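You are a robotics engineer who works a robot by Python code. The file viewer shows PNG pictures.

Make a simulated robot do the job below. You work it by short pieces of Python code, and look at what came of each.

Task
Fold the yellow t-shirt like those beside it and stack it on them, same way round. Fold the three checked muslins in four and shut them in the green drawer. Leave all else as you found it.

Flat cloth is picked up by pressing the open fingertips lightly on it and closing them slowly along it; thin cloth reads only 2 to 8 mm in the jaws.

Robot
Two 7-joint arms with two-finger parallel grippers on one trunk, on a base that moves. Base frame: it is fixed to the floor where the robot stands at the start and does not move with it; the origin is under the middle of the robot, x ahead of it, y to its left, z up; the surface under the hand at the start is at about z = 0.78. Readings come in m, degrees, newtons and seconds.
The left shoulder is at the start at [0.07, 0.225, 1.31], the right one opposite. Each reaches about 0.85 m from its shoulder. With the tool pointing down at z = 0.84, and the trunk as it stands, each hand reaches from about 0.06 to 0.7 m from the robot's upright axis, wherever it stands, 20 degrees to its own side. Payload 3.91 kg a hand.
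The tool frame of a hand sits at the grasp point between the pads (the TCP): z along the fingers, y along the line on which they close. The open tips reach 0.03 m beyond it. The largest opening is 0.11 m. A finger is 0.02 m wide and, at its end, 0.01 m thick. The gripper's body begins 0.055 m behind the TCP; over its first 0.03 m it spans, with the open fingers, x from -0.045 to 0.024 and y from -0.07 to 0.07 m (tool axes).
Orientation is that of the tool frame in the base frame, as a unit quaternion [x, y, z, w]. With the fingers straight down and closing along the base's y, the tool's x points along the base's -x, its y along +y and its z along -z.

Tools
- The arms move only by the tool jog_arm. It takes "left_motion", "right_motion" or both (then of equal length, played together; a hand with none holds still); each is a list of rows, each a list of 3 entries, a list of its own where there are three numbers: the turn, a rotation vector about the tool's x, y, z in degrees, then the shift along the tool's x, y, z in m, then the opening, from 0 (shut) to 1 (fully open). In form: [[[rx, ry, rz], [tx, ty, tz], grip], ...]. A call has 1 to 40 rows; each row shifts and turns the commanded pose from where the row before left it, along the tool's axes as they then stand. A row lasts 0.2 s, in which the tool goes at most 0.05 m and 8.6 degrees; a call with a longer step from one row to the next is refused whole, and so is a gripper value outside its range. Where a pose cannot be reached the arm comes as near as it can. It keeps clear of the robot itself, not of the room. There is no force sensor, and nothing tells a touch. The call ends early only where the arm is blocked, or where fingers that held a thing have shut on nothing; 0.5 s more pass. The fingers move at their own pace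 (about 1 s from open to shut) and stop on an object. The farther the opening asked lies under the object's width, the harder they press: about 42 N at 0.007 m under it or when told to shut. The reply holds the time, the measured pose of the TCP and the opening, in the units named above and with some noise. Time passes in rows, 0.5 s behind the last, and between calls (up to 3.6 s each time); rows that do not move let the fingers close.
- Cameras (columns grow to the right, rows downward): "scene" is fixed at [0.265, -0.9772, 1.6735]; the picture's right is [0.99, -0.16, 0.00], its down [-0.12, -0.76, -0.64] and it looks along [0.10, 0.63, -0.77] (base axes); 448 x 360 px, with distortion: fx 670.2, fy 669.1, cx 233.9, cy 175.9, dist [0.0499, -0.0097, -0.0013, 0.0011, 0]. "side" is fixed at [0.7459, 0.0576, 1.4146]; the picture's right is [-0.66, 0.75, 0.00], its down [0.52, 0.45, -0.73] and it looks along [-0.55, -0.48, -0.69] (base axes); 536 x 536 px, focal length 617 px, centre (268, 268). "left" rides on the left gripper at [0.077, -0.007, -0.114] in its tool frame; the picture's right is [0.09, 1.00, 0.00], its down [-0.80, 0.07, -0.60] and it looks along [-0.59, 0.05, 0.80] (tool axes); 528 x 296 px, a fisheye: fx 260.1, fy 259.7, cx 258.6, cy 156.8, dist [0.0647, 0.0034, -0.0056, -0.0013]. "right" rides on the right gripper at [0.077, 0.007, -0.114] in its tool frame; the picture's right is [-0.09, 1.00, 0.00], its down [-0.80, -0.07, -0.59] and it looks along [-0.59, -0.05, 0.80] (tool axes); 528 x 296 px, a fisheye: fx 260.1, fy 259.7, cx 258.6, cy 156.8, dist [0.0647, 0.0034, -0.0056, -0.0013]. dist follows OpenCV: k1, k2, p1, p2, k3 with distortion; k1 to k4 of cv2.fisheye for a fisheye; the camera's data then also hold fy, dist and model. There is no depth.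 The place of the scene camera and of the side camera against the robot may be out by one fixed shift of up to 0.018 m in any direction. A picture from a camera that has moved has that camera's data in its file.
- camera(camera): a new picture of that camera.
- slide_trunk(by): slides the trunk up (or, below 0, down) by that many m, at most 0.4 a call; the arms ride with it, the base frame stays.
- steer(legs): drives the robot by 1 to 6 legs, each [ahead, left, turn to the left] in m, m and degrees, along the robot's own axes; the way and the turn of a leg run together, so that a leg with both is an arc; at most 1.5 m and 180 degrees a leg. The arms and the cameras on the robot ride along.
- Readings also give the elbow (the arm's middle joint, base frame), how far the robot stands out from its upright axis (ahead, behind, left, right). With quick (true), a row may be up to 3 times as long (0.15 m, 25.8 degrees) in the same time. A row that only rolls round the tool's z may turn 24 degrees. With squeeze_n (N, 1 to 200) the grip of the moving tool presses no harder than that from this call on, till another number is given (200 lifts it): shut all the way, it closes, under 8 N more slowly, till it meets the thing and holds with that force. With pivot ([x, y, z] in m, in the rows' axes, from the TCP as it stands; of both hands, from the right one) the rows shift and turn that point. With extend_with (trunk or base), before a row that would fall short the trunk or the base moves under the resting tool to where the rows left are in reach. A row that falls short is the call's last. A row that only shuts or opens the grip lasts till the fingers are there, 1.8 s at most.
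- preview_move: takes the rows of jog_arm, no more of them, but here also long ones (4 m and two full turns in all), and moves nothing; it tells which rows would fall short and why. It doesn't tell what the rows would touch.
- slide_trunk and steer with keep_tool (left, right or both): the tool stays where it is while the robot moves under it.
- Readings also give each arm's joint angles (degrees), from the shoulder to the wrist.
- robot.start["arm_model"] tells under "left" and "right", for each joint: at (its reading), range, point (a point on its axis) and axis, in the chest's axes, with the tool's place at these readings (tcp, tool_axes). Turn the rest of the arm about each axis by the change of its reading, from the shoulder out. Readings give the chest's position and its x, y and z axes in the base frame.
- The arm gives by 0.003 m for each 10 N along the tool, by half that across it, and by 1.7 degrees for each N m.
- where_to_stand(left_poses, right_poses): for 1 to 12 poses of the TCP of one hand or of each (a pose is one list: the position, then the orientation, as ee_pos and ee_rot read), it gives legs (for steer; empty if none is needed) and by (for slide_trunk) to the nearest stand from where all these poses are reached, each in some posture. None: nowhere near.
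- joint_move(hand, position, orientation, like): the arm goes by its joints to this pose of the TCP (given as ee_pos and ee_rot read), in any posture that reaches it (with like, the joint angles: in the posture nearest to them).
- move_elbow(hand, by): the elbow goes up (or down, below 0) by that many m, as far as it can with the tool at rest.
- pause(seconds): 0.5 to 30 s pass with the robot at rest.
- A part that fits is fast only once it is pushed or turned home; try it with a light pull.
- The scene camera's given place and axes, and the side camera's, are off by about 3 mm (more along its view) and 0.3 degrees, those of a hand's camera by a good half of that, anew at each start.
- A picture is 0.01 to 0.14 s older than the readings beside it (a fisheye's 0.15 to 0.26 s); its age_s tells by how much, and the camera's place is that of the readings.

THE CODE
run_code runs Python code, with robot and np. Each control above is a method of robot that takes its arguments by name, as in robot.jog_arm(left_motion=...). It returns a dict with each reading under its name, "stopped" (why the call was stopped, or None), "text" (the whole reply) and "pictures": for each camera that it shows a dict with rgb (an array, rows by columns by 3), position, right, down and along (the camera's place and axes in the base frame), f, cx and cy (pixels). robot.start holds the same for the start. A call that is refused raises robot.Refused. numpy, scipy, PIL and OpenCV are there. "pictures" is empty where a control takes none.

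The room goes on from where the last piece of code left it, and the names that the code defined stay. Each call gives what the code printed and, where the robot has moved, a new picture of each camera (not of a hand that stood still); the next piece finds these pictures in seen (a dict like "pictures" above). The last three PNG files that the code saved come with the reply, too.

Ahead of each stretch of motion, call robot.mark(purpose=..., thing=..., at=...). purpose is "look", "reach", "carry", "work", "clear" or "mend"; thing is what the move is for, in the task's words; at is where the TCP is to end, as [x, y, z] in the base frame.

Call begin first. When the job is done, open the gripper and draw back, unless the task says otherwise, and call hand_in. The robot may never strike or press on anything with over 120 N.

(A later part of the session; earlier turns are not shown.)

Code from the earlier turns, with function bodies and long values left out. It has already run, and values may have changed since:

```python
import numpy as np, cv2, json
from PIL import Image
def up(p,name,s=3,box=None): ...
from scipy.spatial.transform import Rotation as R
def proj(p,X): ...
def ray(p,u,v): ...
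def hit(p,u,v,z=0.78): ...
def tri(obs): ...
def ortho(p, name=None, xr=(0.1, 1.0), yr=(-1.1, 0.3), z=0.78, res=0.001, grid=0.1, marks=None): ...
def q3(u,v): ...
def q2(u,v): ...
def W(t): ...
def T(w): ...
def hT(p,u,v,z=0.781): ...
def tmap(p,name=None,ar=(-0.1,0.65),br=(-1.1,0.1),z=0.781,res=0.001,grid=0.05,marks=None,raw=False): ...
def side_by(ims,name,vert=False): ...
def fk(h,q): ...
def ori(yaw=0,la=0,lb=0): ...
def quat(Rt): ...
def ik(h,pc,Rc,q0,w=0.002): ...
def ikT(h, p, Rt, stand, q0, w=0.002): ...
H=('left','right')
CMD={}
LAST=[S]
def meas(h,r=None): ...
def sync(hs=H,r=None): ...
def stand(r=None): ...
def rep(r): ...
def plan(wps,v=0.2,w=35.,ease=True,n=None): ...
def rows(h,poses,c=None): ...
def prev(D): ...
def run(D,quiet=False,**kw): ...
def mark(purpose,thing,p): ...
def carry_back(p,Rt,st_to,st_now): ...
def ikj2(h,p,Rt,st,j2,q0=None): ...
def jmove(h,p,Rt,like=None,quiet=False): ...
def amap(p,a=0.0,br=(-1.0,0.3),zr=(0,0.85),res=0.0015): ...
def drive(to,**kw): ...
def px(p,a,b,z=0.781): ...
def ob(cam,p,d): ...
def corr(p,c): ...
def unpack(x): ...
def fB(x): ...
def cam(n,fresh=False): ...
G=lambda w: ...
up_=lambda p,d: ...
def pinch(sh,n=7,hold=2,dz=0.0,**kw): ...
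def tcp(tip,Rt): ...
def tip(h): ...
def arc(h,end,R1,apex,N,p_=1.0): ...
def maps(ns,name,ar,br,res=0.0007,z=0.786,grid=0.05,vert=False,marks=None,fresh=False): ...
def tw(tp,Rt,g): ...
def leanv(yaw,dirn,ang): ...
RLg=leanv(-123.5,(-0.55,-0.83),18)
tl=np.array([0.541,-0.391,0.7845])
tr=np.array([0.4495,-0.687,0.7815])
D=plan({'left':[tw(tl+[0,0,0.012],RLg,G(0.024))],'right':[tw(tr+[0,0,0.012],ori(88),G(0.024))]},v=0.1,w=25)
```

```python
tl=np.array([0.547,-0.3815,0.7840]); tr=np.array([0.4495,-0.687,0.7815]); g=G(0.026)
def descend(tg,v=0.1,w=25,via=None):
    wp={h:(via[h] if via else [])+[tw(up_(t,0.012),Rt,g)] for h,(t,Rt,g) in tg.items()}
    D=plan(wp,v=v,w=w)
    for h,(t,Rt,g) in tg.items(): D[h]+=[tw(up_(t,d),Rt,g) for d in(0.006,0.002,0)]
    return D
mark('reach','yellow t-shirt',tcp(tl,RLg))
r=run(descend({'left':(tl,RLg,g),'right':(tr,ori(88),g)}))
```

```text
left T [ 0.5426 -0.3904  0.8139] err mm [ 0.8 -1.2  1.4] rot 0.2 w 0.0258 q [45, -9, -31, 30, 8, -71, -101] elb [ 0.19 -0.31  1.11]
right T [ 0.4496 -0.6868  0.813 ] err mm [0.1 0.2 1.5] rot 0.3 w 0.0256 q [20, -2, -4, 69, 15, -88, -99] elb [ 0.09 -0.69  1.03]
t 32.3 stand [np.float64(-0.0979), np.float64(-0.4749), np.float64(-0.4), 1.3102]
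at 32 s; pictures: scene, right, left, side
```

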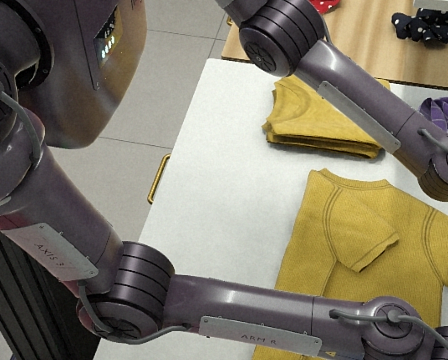

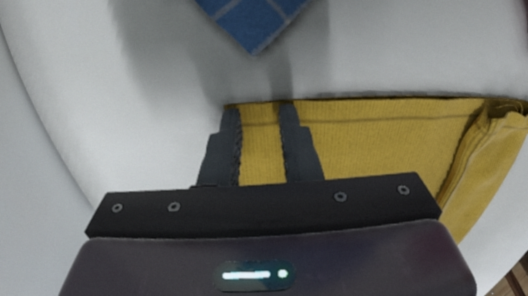

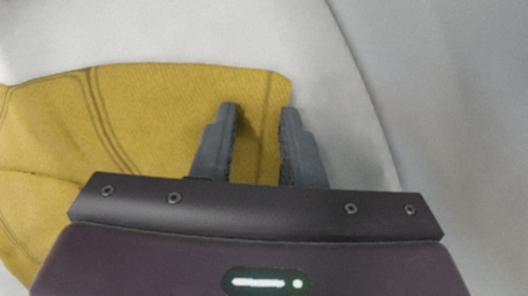

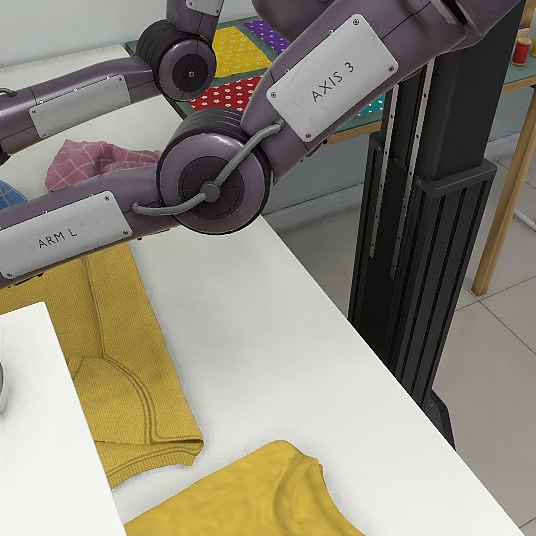

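```python
mark('work','yellow t-shirt',tcp(tl,RLg))
r=pinch({'left':(-0.011*0.83,0.011*0.55),'right':(-0.011,0)},n=6)
print(tip('left'),tip('right'))
def mirror(p,p0,n):
    n=np.array(n,float);n/=np.linalg.norm(n); return np.array(p[:2])-2*n*((np.array(p[:2])-p0)@n)
el=mirror(tip('left'),[0.409,-0.39],[0.998,-0.061]); er=mirror(tip('right'),[0.389,-0.687],[0.998,-0.061]); print(el,er)
D={'left':arc('left',[*el,0.801],ori(-75,-35,-5),0.095,17,1.0),'right':arc('right',[*er,0.798],ori(86,-35),0.035,17,1.0)}
prev(D)
```

```text
left T [ 0.5328 -0.384   0.814 ] err mm [ 0.1 -0.9  1.5] rot 0.4 w 0.0034 q [41, -7, -32, 37, 8, -74, -102] elb [ 0.18 -0.3   1.1 ]
right T [ 0.4389 -0.6872  0.8132] err mm [ 0.4 -0.2  1.7] rot 0.4 w 0.0035 q [17, -2, -4, 72, 15, -89, -99] elb [ 0.08 -0.69  1.03]
t 34.0 stand [np.float64(-0.0979), np.float64(-0.4749), np.float64(-0.4), 1.3102]
[ 0.53787 -0.37545  0.784  ] [ 0.4385 -0.687   0.7815]
[ 0.28286135 -0.3598633 ] [ 0.33986848 -0.68097142]
17 rows: every row is in reach
at 34 s; pictures: scene, right, left, side
```

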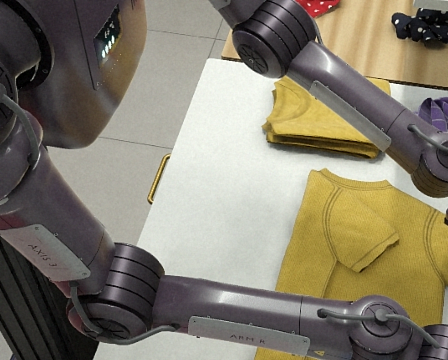

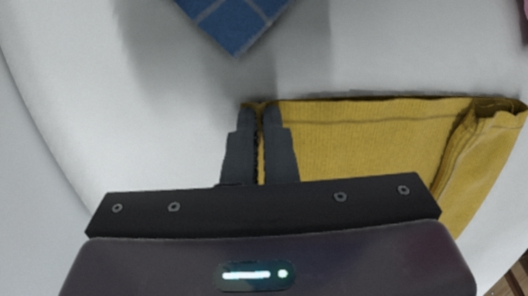

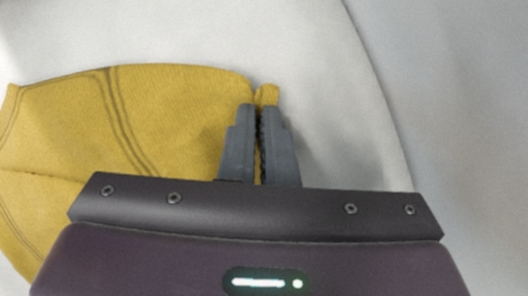

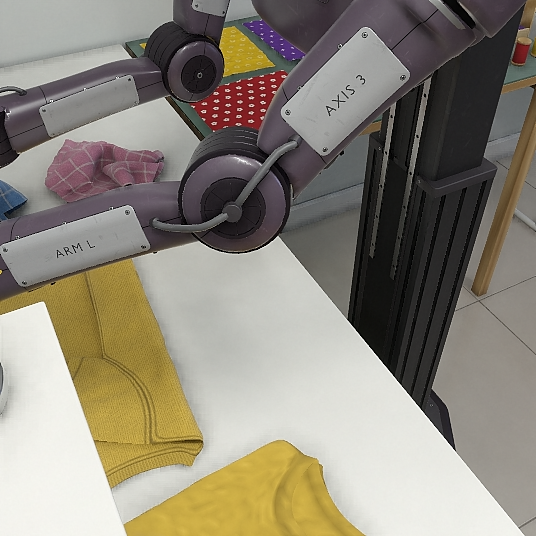

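```python
mark('work','yellow t-shirt',D['left'][-1][0])
r=run(D)
```

```text
left T [ 0.2658 -0.3621  0.8261] err mm [0.1 0.2 0.6] rot 0.4 w 0.0008 q [-2, 32, -65, 110, 54, -61, -57] elb [-0.03 -0.1   1.05]
right T [ 0.3227 -0.6805  0.8224] err mm [-0.   0.5 -0.2] rot 0.4 w 0.0034 q [-26, -7, -1, 110, 7, -49, -97] elb [-0.14 -0.66  1.03]
t 38.6 stand [np.float64(-0.0979), np.float64(-0.4749), np.float64(-0.4), 1.3096]
at 39 s; pictures: scene, right, left, side
```

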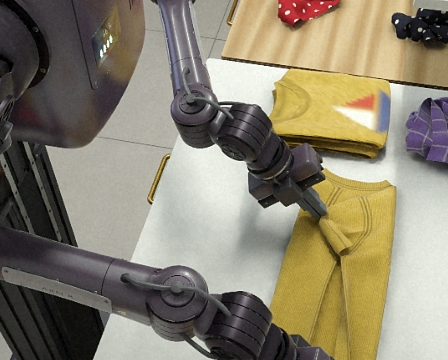

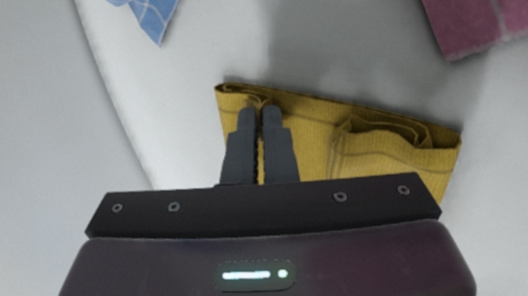

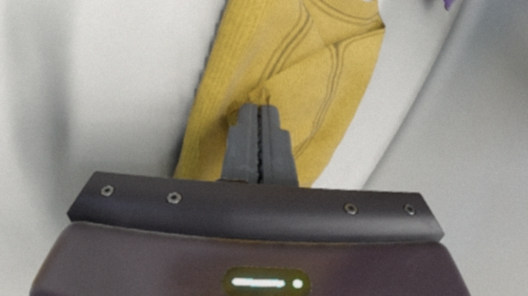

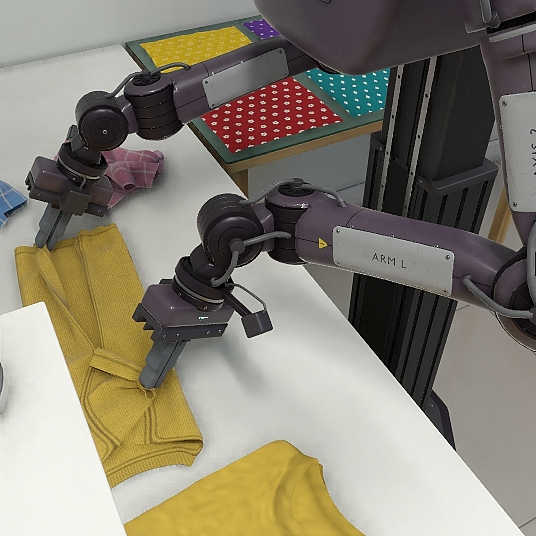

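```python
maps(['scene','side'],'a.png',(0.17,0.47),(-0.73,-0.22),res=0.0006,z=0.787)
side_by([Image.fromarray(seen['side']['rgb'][320:500,50:230]).resize((720,720),Image.BICUBIC),Image.fromarray(seen['scene']['rgb'][160:310,270:420]).resize((720,720),Image.BICUBIC)],'b.png')
side_by([tmap(cam('right'),ar=(0.17,0.47),br=(-0.75,-0.55),res=0.0005,z=0.787),tmap(cam('left'),ar=(0.17,0.47),br=(-0.5,-0.22),res=0.0005,z=0.787)],'c.png')
```

```text
at 39 s; pictures: a.png, b.png, c.png
```

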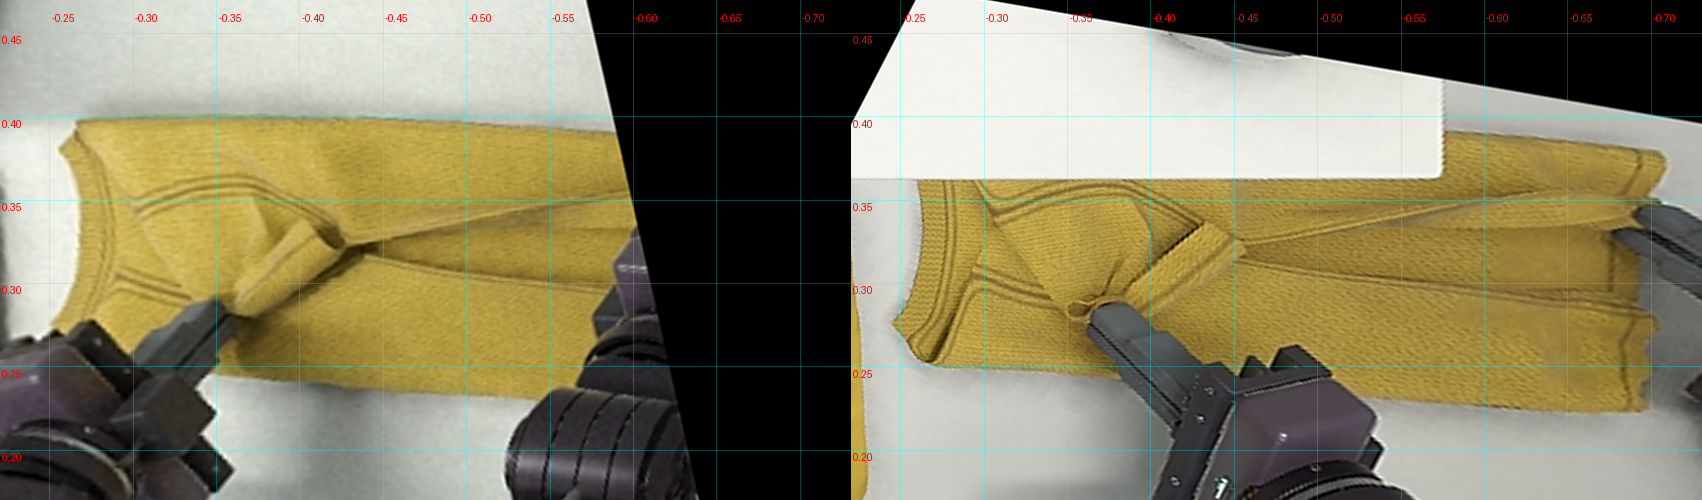

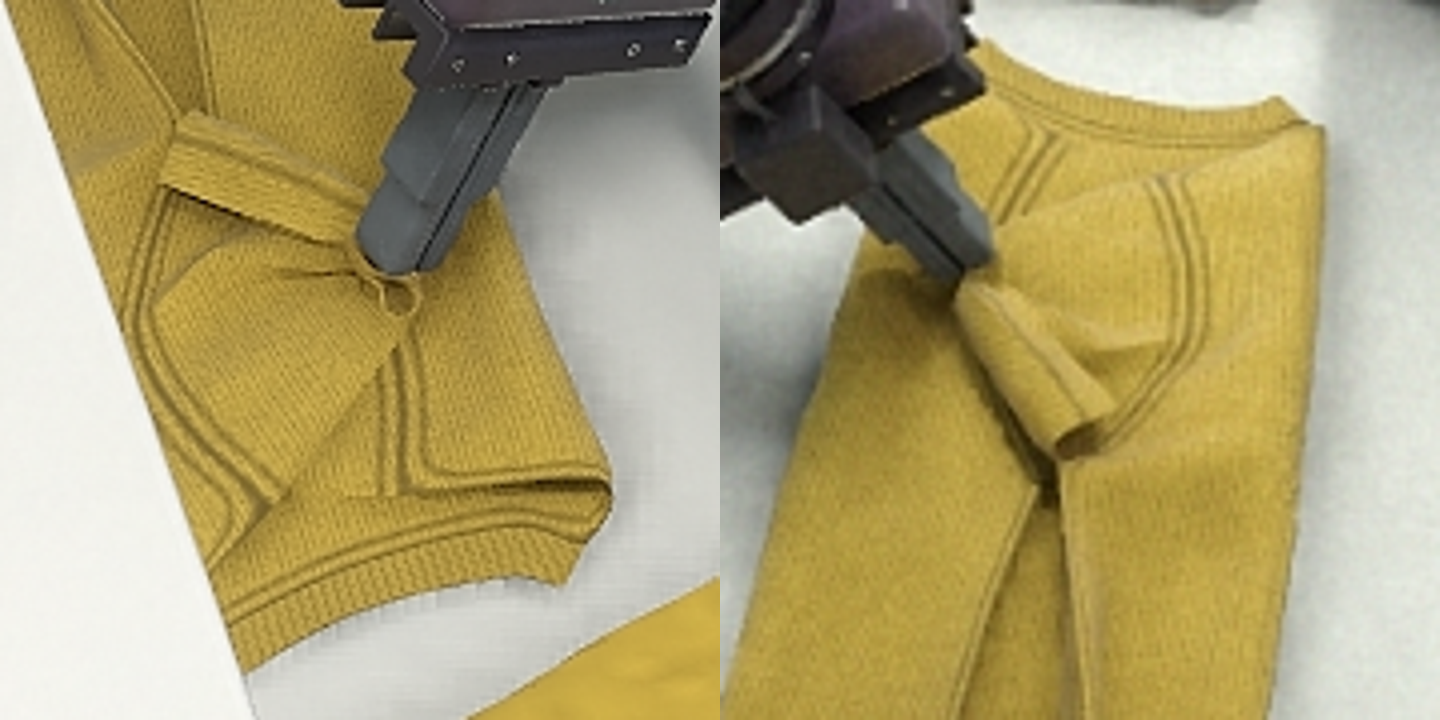

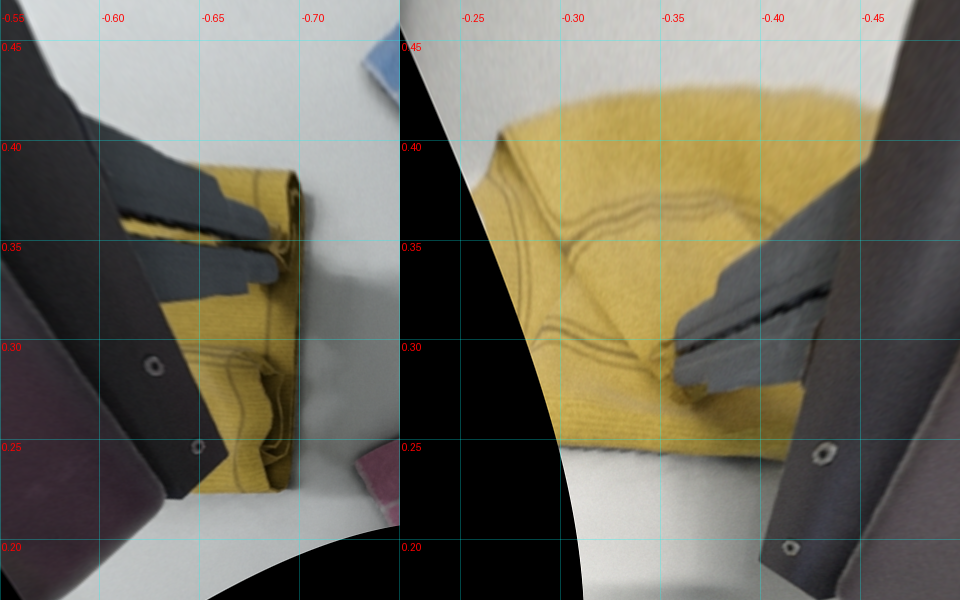

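```python
tl,tr=tip('left'),tip('right')
mark('clear','yellow t-shirt',[0.23,-0.37,0.88])
D=plan({'left':[tw([0.282,-0.360,0.799],ori(-72,-28,-5),G(0.014)),tw([0.272,-0.366,0.796],ori(-68,-18,-5),G(0.018)),tw([0.243,-0.383,0.7955],ori(-65,-8,-3),G(0.018)),tw([0.235,-0.385,0.85],ori(-65,0,0),G(0.02))],
        'right':[tw([0.339,-0.681,0.796],ori(86,-28),G(0.013)),tw([0.333,-0.681,0.7925],ori(86,-16),G(0.014)),tw([0.312,-0.679,0.791],ori(86,-5),G(0.014)),tw([0.305,-0.68,0.85],ori(86,0),G(0.02))]},v=0.06,w=20)
for h in D: D[h]=[(CMD[h][0],CMD[h][1],G(0.013))]+[(p,Rt,max(g,G(0.013))) for p,Rt,g in D[h]]
r=run(D)
maps(['scene','side'],'a.png',(0.17,0.47),(-0.73,-0.22),res=0.0006,z=0.787,fresh=True)
```

```text
left T [ 0.2348 -0.3851  0.8808] err mm [-0.2 -0.1  0.8] rot 0.3 w 0.0209 q [-7, 16, -39, 117, 34, -103, -57] elb [-0.05 -0.18  1.02]
right T [ 0.3049 -0.6796  0.8804] err mm [-0.1  0.4  0.4] rot 0.3 w 0.0195 q [-6, 6, -11, 110, 20, -103, -94] elb [-0.05 -0.73  1.01]
t 47.3 stand [np.float64(-0.0979), np.float64(-0.4749), np.float64(-0.4), 1.3105]
at 47 s; pictures: scene, right, left, side, a.png
```

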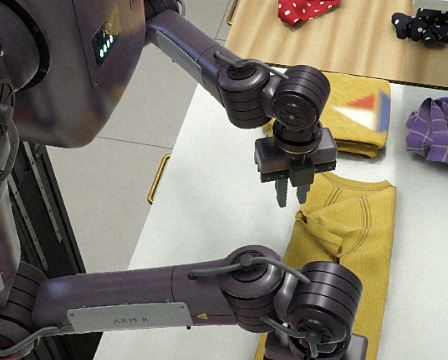

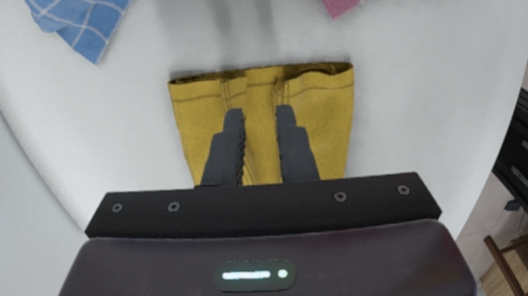

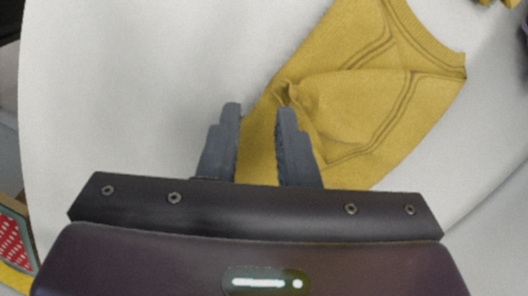

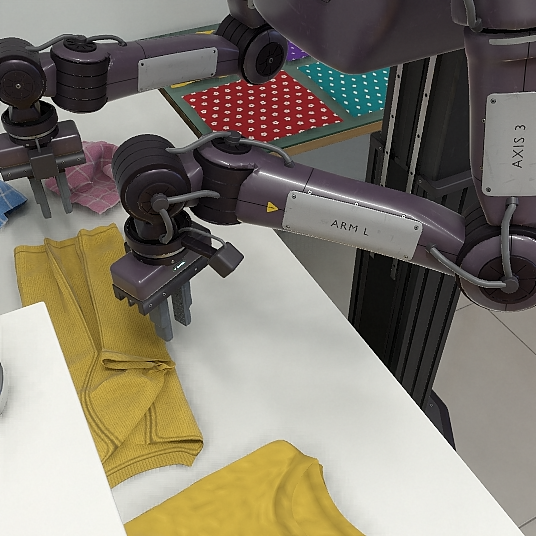

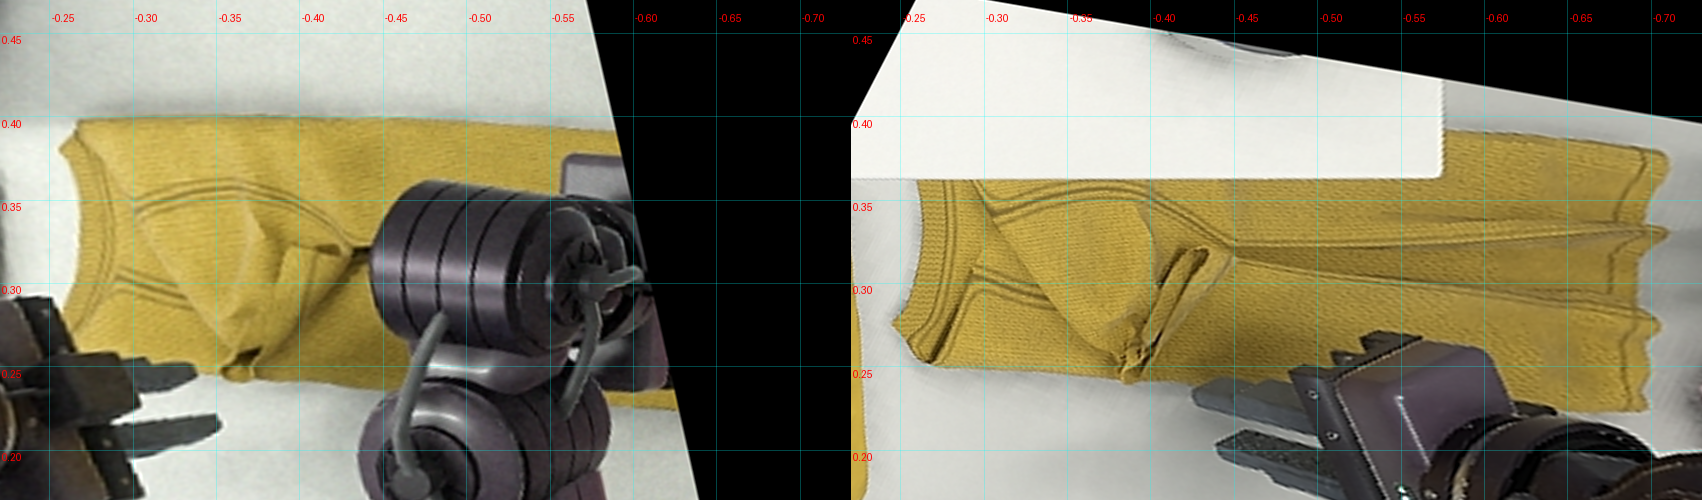

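```python
def crops(lst,name,size=600):
    ims=[]
    for n,c,hw in lst:
        p=cam(n); uv=proj(p,W(c)); hp=int(hw*p['f']/np.linalg.norm(W(c)-p['position']))
        u,v=int(uv[0]),int(uv[1]); ims.append(Image.fromarray(np.asarray(p['rgb'])).crop((u-hp,v-hp,u+hp,v+hp)).resize((size,size),Image.BICUBIC))
    side_by(ims,name)
c=[0.3,-0.39,0.79]
crops([('side',c,0.09),('scene',c,0.09),('left',c,0.09)],'a.png')
```

```text
at 47 s; pictures: a.png
```

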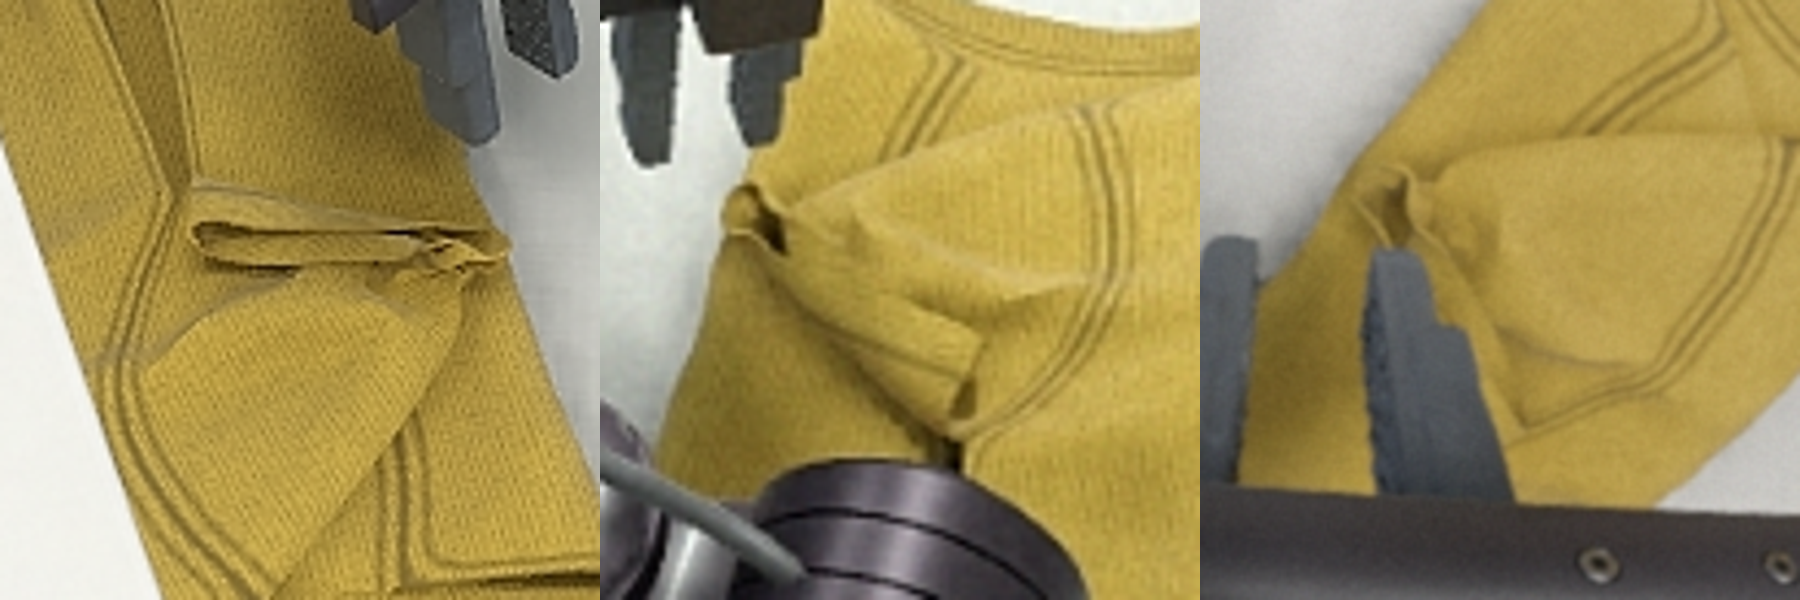

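```python
def cpx(n,c,hw,x,y,size=600):
    p=cam(n); uv=proj(p,W(c)); hp=int(hw*p['f']/np.linalg.norm(W(c)-p['position']))
    u,v=int(uv[0]),int(uv[1]); s=2*hp/size
    return (p,u-hp+((x%size)+.5)*s-.5,v-hp+(y+.5)*s-.5)
def triT(obs): X,res=tri(obs); return T(X).round(4),res
print('free end',triT([cpx('side',c,.09,197,235),cpx('scene',c,.09,980,352)]))
print('pit',triT([cpx('side',c,.09,185,192),cpx('scene',c,.09,962,437)]))
print('tip',triT([cpx('side',c,.09,510,245),cpx('scene',c,.09,724,222)]))
print('ridge',triT([cpx('side',c,.09,140,375),cpx('scene',c,.09,1095,283)]))
print('shoulder seam',triT([cpx('side',c,.09,270,590),cpx('scene',c,.09,1080,115),cpx('left',c,.09,1783,143)]))
```

```text
free end (array([ 0.3218, -0.4133,  0.8069]), array([0.0003, 0.0003]))
pit (array([ 0.3202, -0.4376,  0.7984]), array([0.0006, 0.0006]))
tip (array([ 0.2424, -0.3763,  0.7975]), array([0.0003, 0.0003]))
ridge (array([ 0.3505, -0.378 ,  0.8018]), array([0.0017, 0.0017]))
shoulder seam (array([ 0.3397, -0.3052,  0.7895]), array([0.0028, 0.0029, 0.0009]))
at 47 s; pictures: none, as the robot has not moved
```

```python
Rl=ori(-70); g=G(0.014)
mark('work','yellow t-shirt',[0.29,-0.47,0.86])
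D=plan({'left':[tw([0.305,-0.385,0.825],Rl,g),tw([0.313,-0.392,0.8015],Rl,g)]},v=0.1)
D['left']+=[tw(p,Rl,g) for p in np.linspace([0.313,-0.392,0.800],[0.288,-0.468,0.7945],9)]+[tw([0.286,-0.474,0.805],Rl,g),tw([0.284,-0.47,0.825],Rl,g)]
run(D,quiet=True)
mark('reach','yellow t-shirt',[0.266,-0.29,0.87])
r=run(plan({'left':[tw([0.275,-0.42,0.845],ori(-50),G(0.03)),tw([0.266,-0.29,0.84],ori(-4,0,4),G(0.03))],'right':[tw([0.305,-0.68,0.85],ori(60),G(0.026)),tw([0.308,-0.68,0.84],ori(-4),G(0.026))]},v=0.15,w=45))
```

```text
left T [ 0.2738 -0.4099  0.8753] err mm [   7.8 -122.     5.4] rot 42.5 w 0.0298 q [2, 11, -43, 107, 44, -104, -45] elb [-0.   -0.21  1.01]
right T [ 0.305  -0.6801  0.8803] err mm [-3.  -0.1 10.3] rot 56.6 w 0.0244 q [-5, 9, -15, 109, 32, -104, -68] elb [-0.04 -0.74  1.01]
t 53.1 stand [np.float64(-0.0979), np.float64(-0.4749), np.float64(-0.4), 1.3101]
at 53 s; pictures: scene, right, left, side
```

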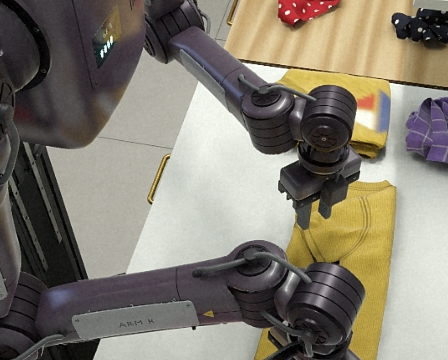

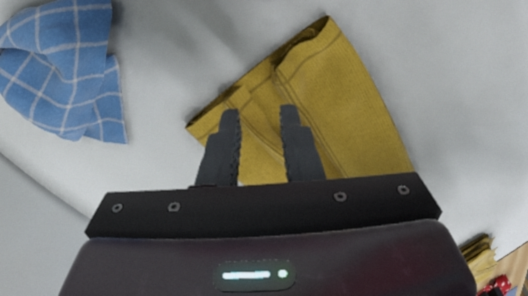

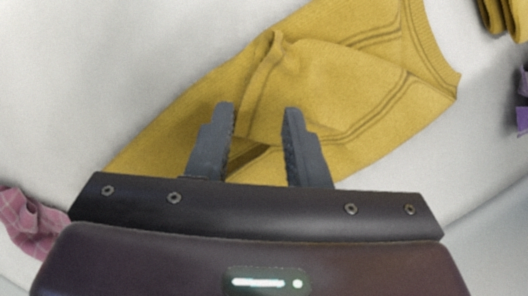

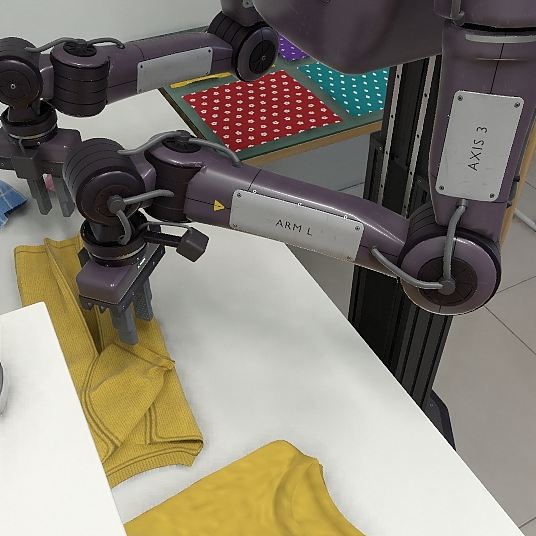

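```python
print(r['stopped']); print(r['text'])
```

```text
None
clock: 53.1
left_ee_pos: [0.4825, -0.3987, 0.8753]
left_ee_rot: [0.558, 0.83, -0.003, -0.001]
left_gripper_width: 0.0298
left_joint angles: [2.5, 11.1, -43.3, 106.7, 43.8, -104.5, -45.4]
left_elbow: [0.301, -0.108, 1.014]
left hand out of reach, approached as far as the arm can: row 5 (row 5: the arm would meet the robot's body; short by 0.005 m and 2.0 degrees)
right_ee_pos: [0.4125, -0.6615, 0.8803]
right_ee_rot: [-0.268, 0.963, 0.001, -0.001]
right_gripper_width: 0.0244
right_joint angles: [-4.9, 9.1, -15.3, 109.4, 31.5, -104.3, -67.5]
right_elbow: [0.07, -0.594, 1.013]
left joints allow a turn about the tool's z of: [170.0, 0.0]
right joints allow a turn about the tool's z of: [20.0, -140.0]
trunk travel left (down, up): [-0.805, 0.135]
robot x, y, heading: [0.1128, -0.323, -21.9]
stands out: [0.47, 0.26, 0.34, 0.33]
chest position: [0.1132, -0.3243, 1.3101]
chest axes: [[0.9282, -0.372, -0.0025], [0.372, 0.9282, 0.0005], [0.0022, -0.0014, 1.0]]
at 53 s; pictures: none, as the robot has not moved
```

```python
def run(D,quiet=False,**kw):
    N=len(next(iter(D.values())))
    for i in range(0,N,40):
        r=robot.jog_arm(**{h+'_motion':rows(h,D[h][i:i+40]) for h in D},**kw)
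        for h in D: CMD[h]=D[h][i:i+40][-1]
        LAST[0]=r
        if r.get('stopped') or 'out of reach' in r['text']:
            print([l for l in r['text'].split('\n') if 'reach' in l]); rep(r); sync(D.keys(),r); raise RuntimeError('stopped')
    if not quiet: rep(r)
    return r
sync()
maps(['scene','side'],'a.png',(0.17,0.47),(-0.73,-0.22),res=0.0006,z=0.787)
D1=plan({'left':[tw([0.266,-0.29,0.80],ori(-4,0,4),G(0.03))],'right':[tw([0.308,-0.68,0.80],ori(-4),G(0.026))]},v=0.15,w=40)
def rot2(p,c,ang,c2):
    q=R.from_euler('z',ang,degrees=True).as_matrix()@(np.array(p)-[*c,0]); return q+[*c2,0]
for ang,c2 in[(-80,(0.29,-0.50)),(-70,(0.29,-0.50)),(-70,(0.30,-0.47))]:
    D={h:list(D1[h]) for h in D1}
    for s in np.linspace(0,1,13)[1:]:
        cc=np.array([0.315,-0.48])*(1-s)+np.array(c2)*s
        D['left'].append(tw(rot2([0.266,-0.29,0.79],(0.315,-0.48),ang*s,cc),ori(-4+ang*s),0))
        D['right'].append(tw(rot2([0.308,-0.68,0.79],(0.315,-0.48),ang*s,cc),ori(-4+ang*s,10*s),0))
    print(ang,c2,D['left'][-1][0].round(3),D['right'][-1][0].round(3)); prev(D)
```

```text
-80 (0.29, -0.5) [ 0.469 -0.419  0.82 ] [ 0.097 -0.528  0.82 ]
21 rows: left hand would fall short: row 1, 2, 3, 4, 5, 6, 7, 8, 9, 16, 17, 18, 19, 20, 21 (row 1: the arm would meet the robot's body; short by 0.005 m and 2.0 degrees; another posture of the arm reaches the last pose; with extend_with the robot looks for a place from which the rows are in reach)
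right hand would fall short: row 7, 8, 10, 11, 12, 13, 14, 15, 16, 17, 18, 19, 20, 21 (row 7: the arm would meet the robot's body; short by 0.004 m and 5.0 degrees; another posture of the arm reaches the last pose; with extend_with the robot looks for a place from which the rows are in reach)
-70 (0.29, -0.5) [ 0.452 -0.389  0.82 ] [ 0.105 -0.562  0.82 ]
21 rows: left hand would fall short: row 1, 2, 3, 4, 5, 6, 7, 8, 9, 18, 19, 20, 21 (row 1: the arm would meet the robot's body; short by 0.005 m and 2.0 degrees; another posture of the arm reaches the last pose; with extend_with the robot looks for a place from which the rows are in reach)
right hand would fall short: row 7, 8, 10, 11, 12, 13, 14, 15, 16, 17, 18, 19, 20, 21 (row 7: the arm would meet the robot's body; short by 0.004 m and 5.0 degrees; another posture of the arm reaches the last pose; with extend_with the robot looks for a place from which the rows are in reach)
-70 (0.3, -0.47) [ 0.462 -0.359  0.82 ] [ 0.115 -0.532  0.82 ]
21 rows: left hand would fall short: row 1, 2, 3, 4, 5, 6, 7, 8, 9, 17, 18, 19, 20, 21 (row 1: the arm would meet the robot's body; short by 0.005 m and 2.0 degrees; another posture of the arm reaches the last pose; with extend_with the robot looks for a place from which the rows are in reach)
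right hand would fall short: row 7, 8, 10, 11, 12, 13, 14, 15, 16, 17, 18, 19, 20, 21 (row 7: the arm would meet the robot's body; short by 0.004 m and 5.0 degrees; another posture of the arm reaches the last pose; with extend_with the robot looks for a place from which the rows are in reach)
at 53 s; pictures: scene, side, a.png
```

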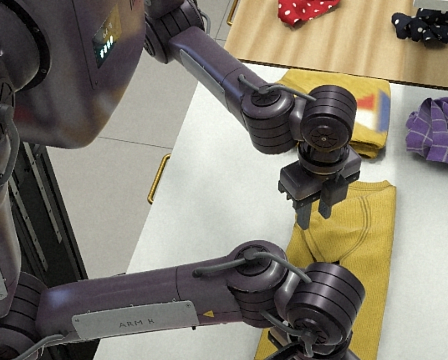

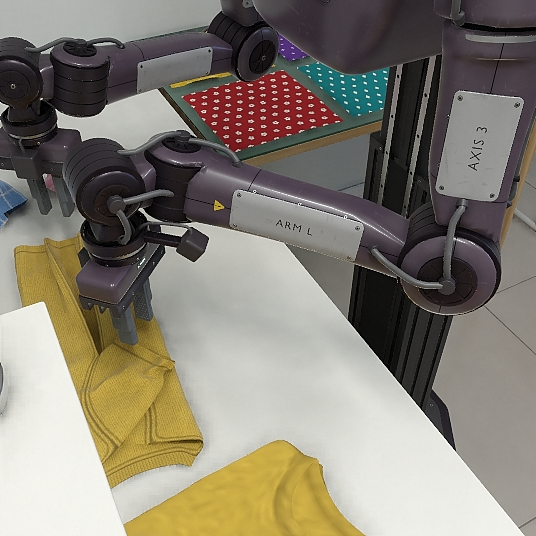

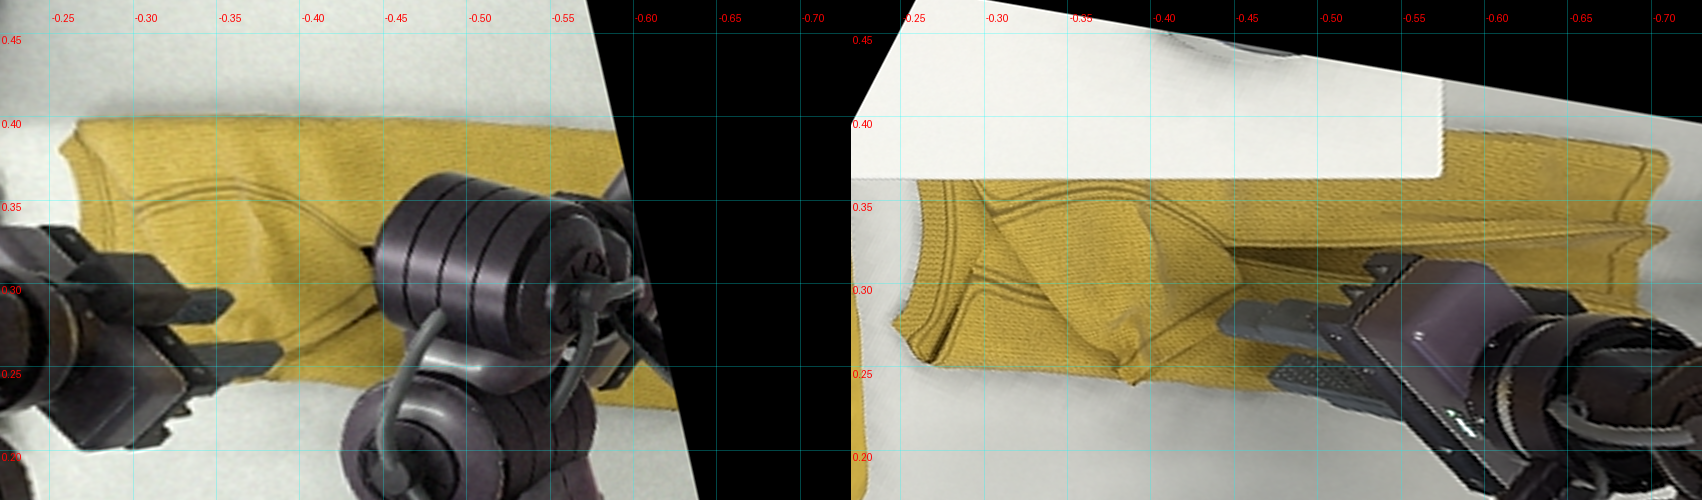

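```python
def turnplan(ang,c2,yl=-30,yr=150,lr=0,ll=0,pre=True):
    D=plan({'left':[tw([0.266,-0.29,0.80],ori(yl),G(0.03))],'right':[tw([0.308,-0.68,0.80],ori(yr),G(0.026))]},v=0.15,w=40)
    for s in np.linspace(0,1,13)[1:]:
        cc=np.array([0.315,-0.48])*(1-s)+np.array(c2)*s
        D['left'].append(tw(rot2([0.266,-0.29,0.79],(0.315,-0.48),ang*s,cc),ori(yl+ang*s,ll*s),0))
        D['right'].append(tw(rot2([0.308,-0.68,0.79],(0.315,-0.48),ang*s,cc),ori(yr+ang*s,lr*s),0))
    print(ang,c2,D['left'][-1][0].round(3),D['right'][-1][0].round(3)); prev(D)
turnplan(-75,(0.29,-0.50),ll=-10)
turnplan(-70,(0.30,-0.53),ll=-10,lr=10)
turnplan(-60,(0.30,-0.53),ll=-10,lr=0)
```

```text
-75 (0.29, -0.5) [ 0.456 -0.403  0.82 ] [ 0.095 -0.545  0.82 ]
27 rows: every row is in reach
-70 (0.3, -0.53) [ 0.457 -0.419  0.82 ] [ 0.115 -0.592  0.82 ]
27 rows: every row is in reach
-60 (0.3, -0.53) [ 0.435 -0.393  0.82 ] [ 0.123 -0.624  0.82 ]
27 rows: every row is in reach
at 53 s; pictures: scene, side
```

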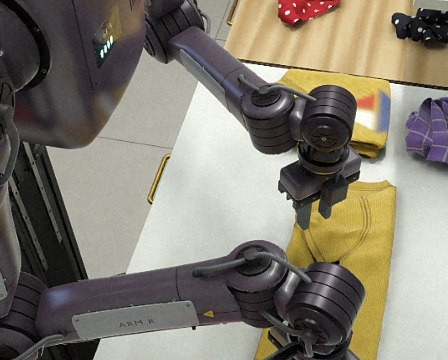

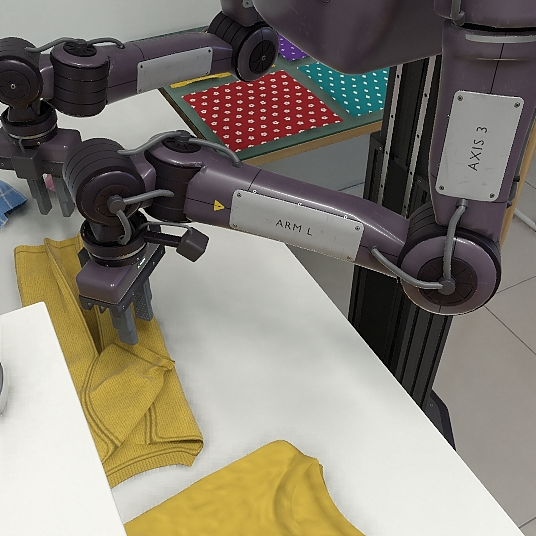

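```python
tl=np.array([0.272,-0.283,0.783]); tr=np.array([0.308,-0.674,0.7815])
RL=leanv(-30,(0.5,0.866),4); RR=ori(150)
mark('reach','yellow t-shirt',tcp(tl,RL))
D=descend({'left':(tl,RL,G(0.032)),'right':(tr,RR,G(0.026))},v=0.15,w=42,via={'left':[tw([0.272,-0.31,0.83],ori(-36),G(0.032))],'right':[tw([0.308,-0.675,0.83],ori(135),G(0.026))]})
r=run(D)
```

```text
left T [ 0.2739 -0.2817  0.8139] err mm [ 0.9 -0.5  1. ] rot 0.4 w 0.0288 q [-9, 2, -14, 102, 51, -95, -67] elb [-0.06 -0.24  1.01]
right T [ 0.3082 -0.6736  0.8136] err mm [0.2 0.4 2.1] rot 0.6 w 0.0244 q [-8, 0, -3, 100, -10, -92, -138] elb [-0.05 -0.7   1.01]
t 57.2 stand [np.float64(-0.0979), np.float64(-0.4749), np.float64(-0.4), 1.3105]
at 57 s; pictures: scene, right, left, side
```

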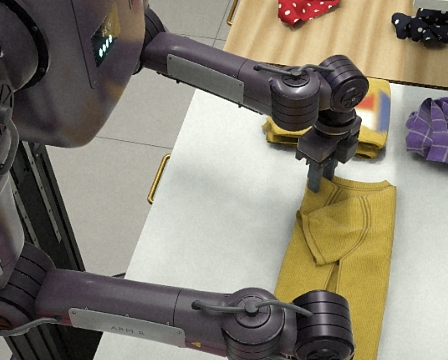

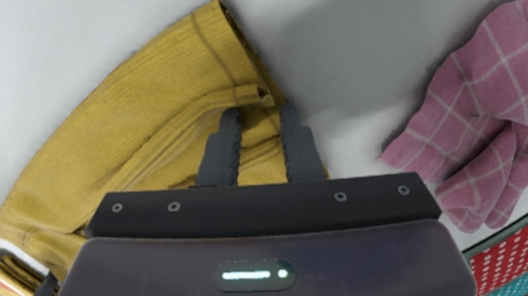

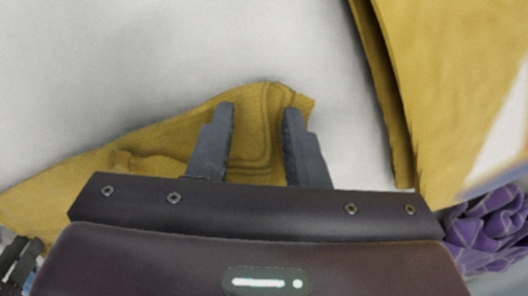

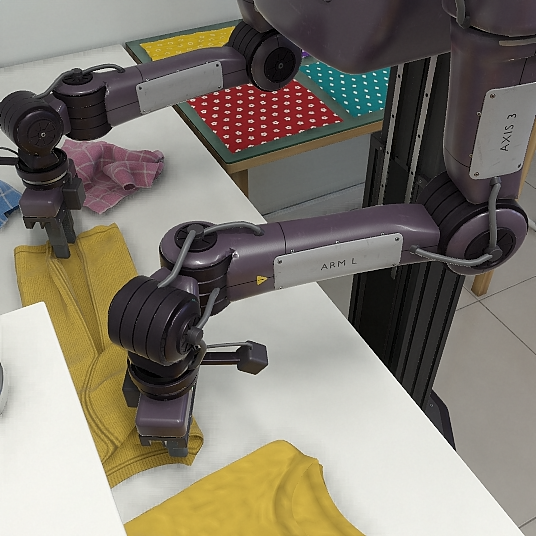

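```python
mark('work','yellow t-shirt',tcp(tl,RL))
r=pinch({'left':(-0.006,-0.0105),'right':(0.004,0.007)},n=6)
```

```text
left T [ 0.2682 -0.2914  0.8141] err mm [1.1 0.3 1.2] rot 0.5 w 0.0043 q [-10, 3, -16, 103, 52, -94, -65] elb [-0.06 -0.24  1.01]
right T [ 0.3122 -0.6675  0.8137] err mm [ 0.2 -0.5  2.2] rot 0.6 w 0.0027 q [-7, 0, -4, 99, -10, -92, -136] elb [-0.05 -0.7   1.01]
t 58.9 stand [np.float64(-0.0979), np.float64(-0.4749), np.float64(-0.4), 1.3105]
at 59 s; pictures: scene, right, left, side
```

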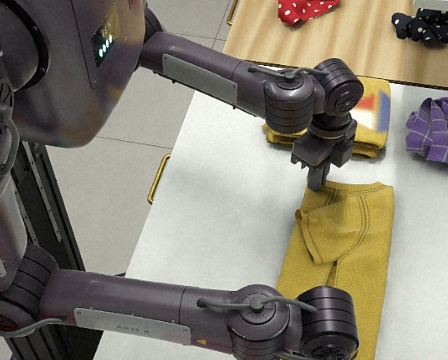

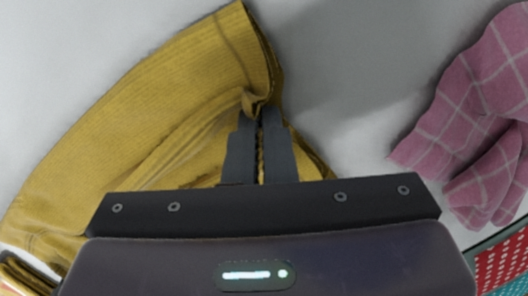

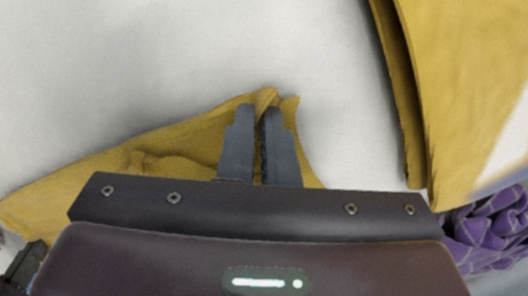

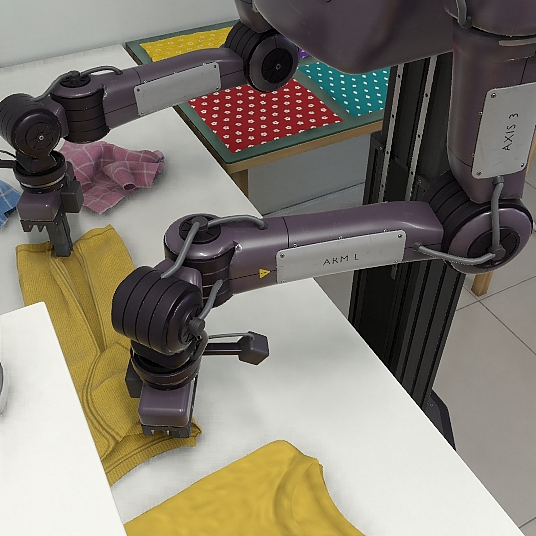

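```python
t0={h:tip(h) for h in H}; R0={h:CMD[h][1] for h in H}; c0=np.array([0.315,-0.48]); ang=-78
D={h:[tw(up_(t0[h],0.008),R0[h],0)] for h in H}
N=20
for i in range(1,N+1):
    u=i/N; s=0.4*u+0.6*(1-np.cos(np.pi*u))/2
    cc=c0+np.array([-0.025*s,-0.02*s**3+0.008*np.sin(np.pi*s)])
    Rz=R.from_euler('z',ang*s,degrees=True).as_matrix()
    for h in H:
        p=rot2([*t0[h][:2],0.791],c0,ang*s,cc); p[:2]+=(p[:2]-cc)*0.012*min(1,3*s)
        Lm=R.from_rotvec(np.radians([-14*s if h=='left' else 0,-8*s if h=='left' else 0,0])).as_matrix()
        D[h].append(tw(p,Lm@Rz@R0[h],0))
t=prev(D)
if 'every row' in t:
    mark('work','yellow t-shirt',D['left'][-1][0]); r=run(D)
```

```text
21 rows: every row is in reach
left T [ 0.4621 -0.407   0.8202] err mm [-0.  -1.3  0. ] rot 0.2 w 0.0043 q [22, -9, -1, 64, -26, -80, -78] elb [ 0.1  -0.3   1.04]
right T [ 0.1041 -0.537   0.8195] err mm [-0.2 -0.7 -1.5] rot 0.6 w 0.0027 q [-16, 27, -60, 119, 39, -88, -48] elb [-0.1  -0.82  1.04]
t 64.6 stand [np.float64(-0.0979), np.float64(-0.4749), np.float64(-0.4), 1.3096]
at 65 s; pictures: scene, right, left, side
```

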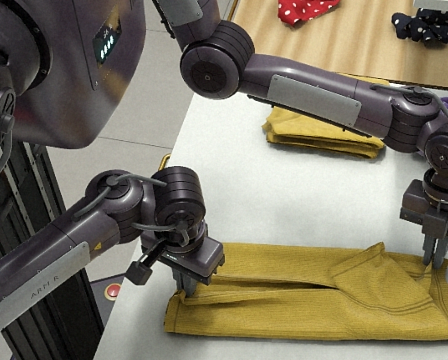

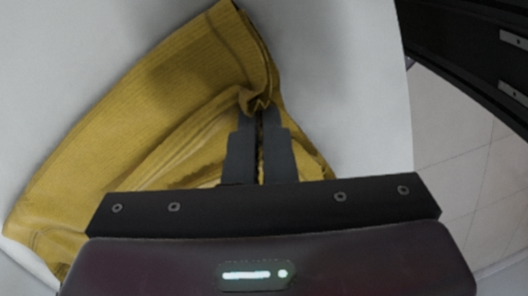

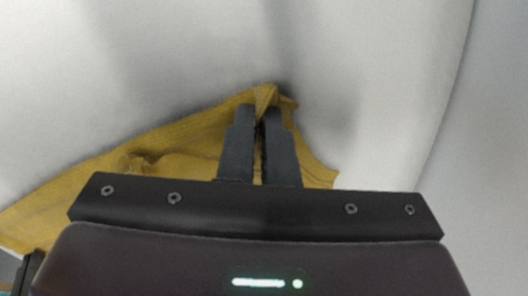

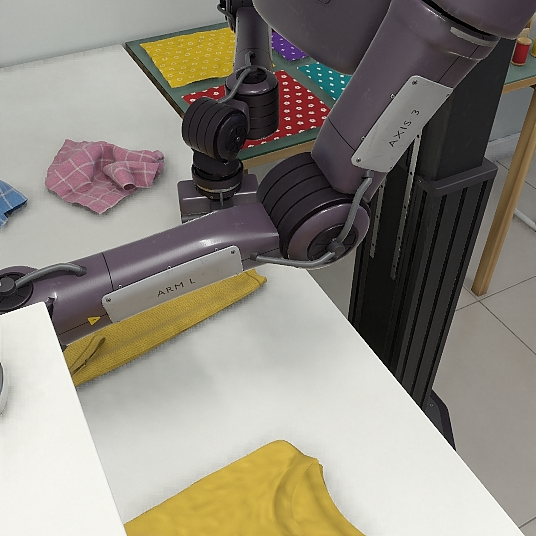

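```python
t=tip('right'); Rt=CMD['right'][1]; y=Rt[:,1]; t[2]=0.7825
mark('clear','yellow t-shirt',up_(t,0.08))
D={'right':[tw(up_(t,0.003),Rt,0),tw(t,Rt,0)]+[tw(t+y*0.007*k,Rt,G(0.004+0.022*k)) for k in(0.3,0.6,1,1)]+[tw(t+y*0.007+[0,0,d],Rt,G(0.028)) for d in(0.004,0.02)]}
run(D,quiet=True)
RR=leanv(100,(0.17,-0.98),18)
D=plan({'right':[tw([0.2,-0.55,0.85],ori(85,0,-8),G(0.032)),tw([0.44,-0.535,0.835],RR,G(0.032))]},v=0.2)
t=prev(D)
if 'every row' in t:
    mark('reach','yellow t-shirt',[0.47,-0.53,0.82]); r=run(D)
maps(['scene','right','left'],'a.png',(0.02,0.56),(-0.66,-0.36),res=0.0006,z=0.785,fresh=True)
```

```text
11 rows: right hand would fall short: row 9, 10, 11 (row 9: the arm would meet the robot's body; short by 0.029 m and 2.0 degrees; another posture of the arm reaches the last pose; with extend_with the robot looks for a place from which the rows are in reach)
at 67 s; pictures: scene, right, side, a.png
```

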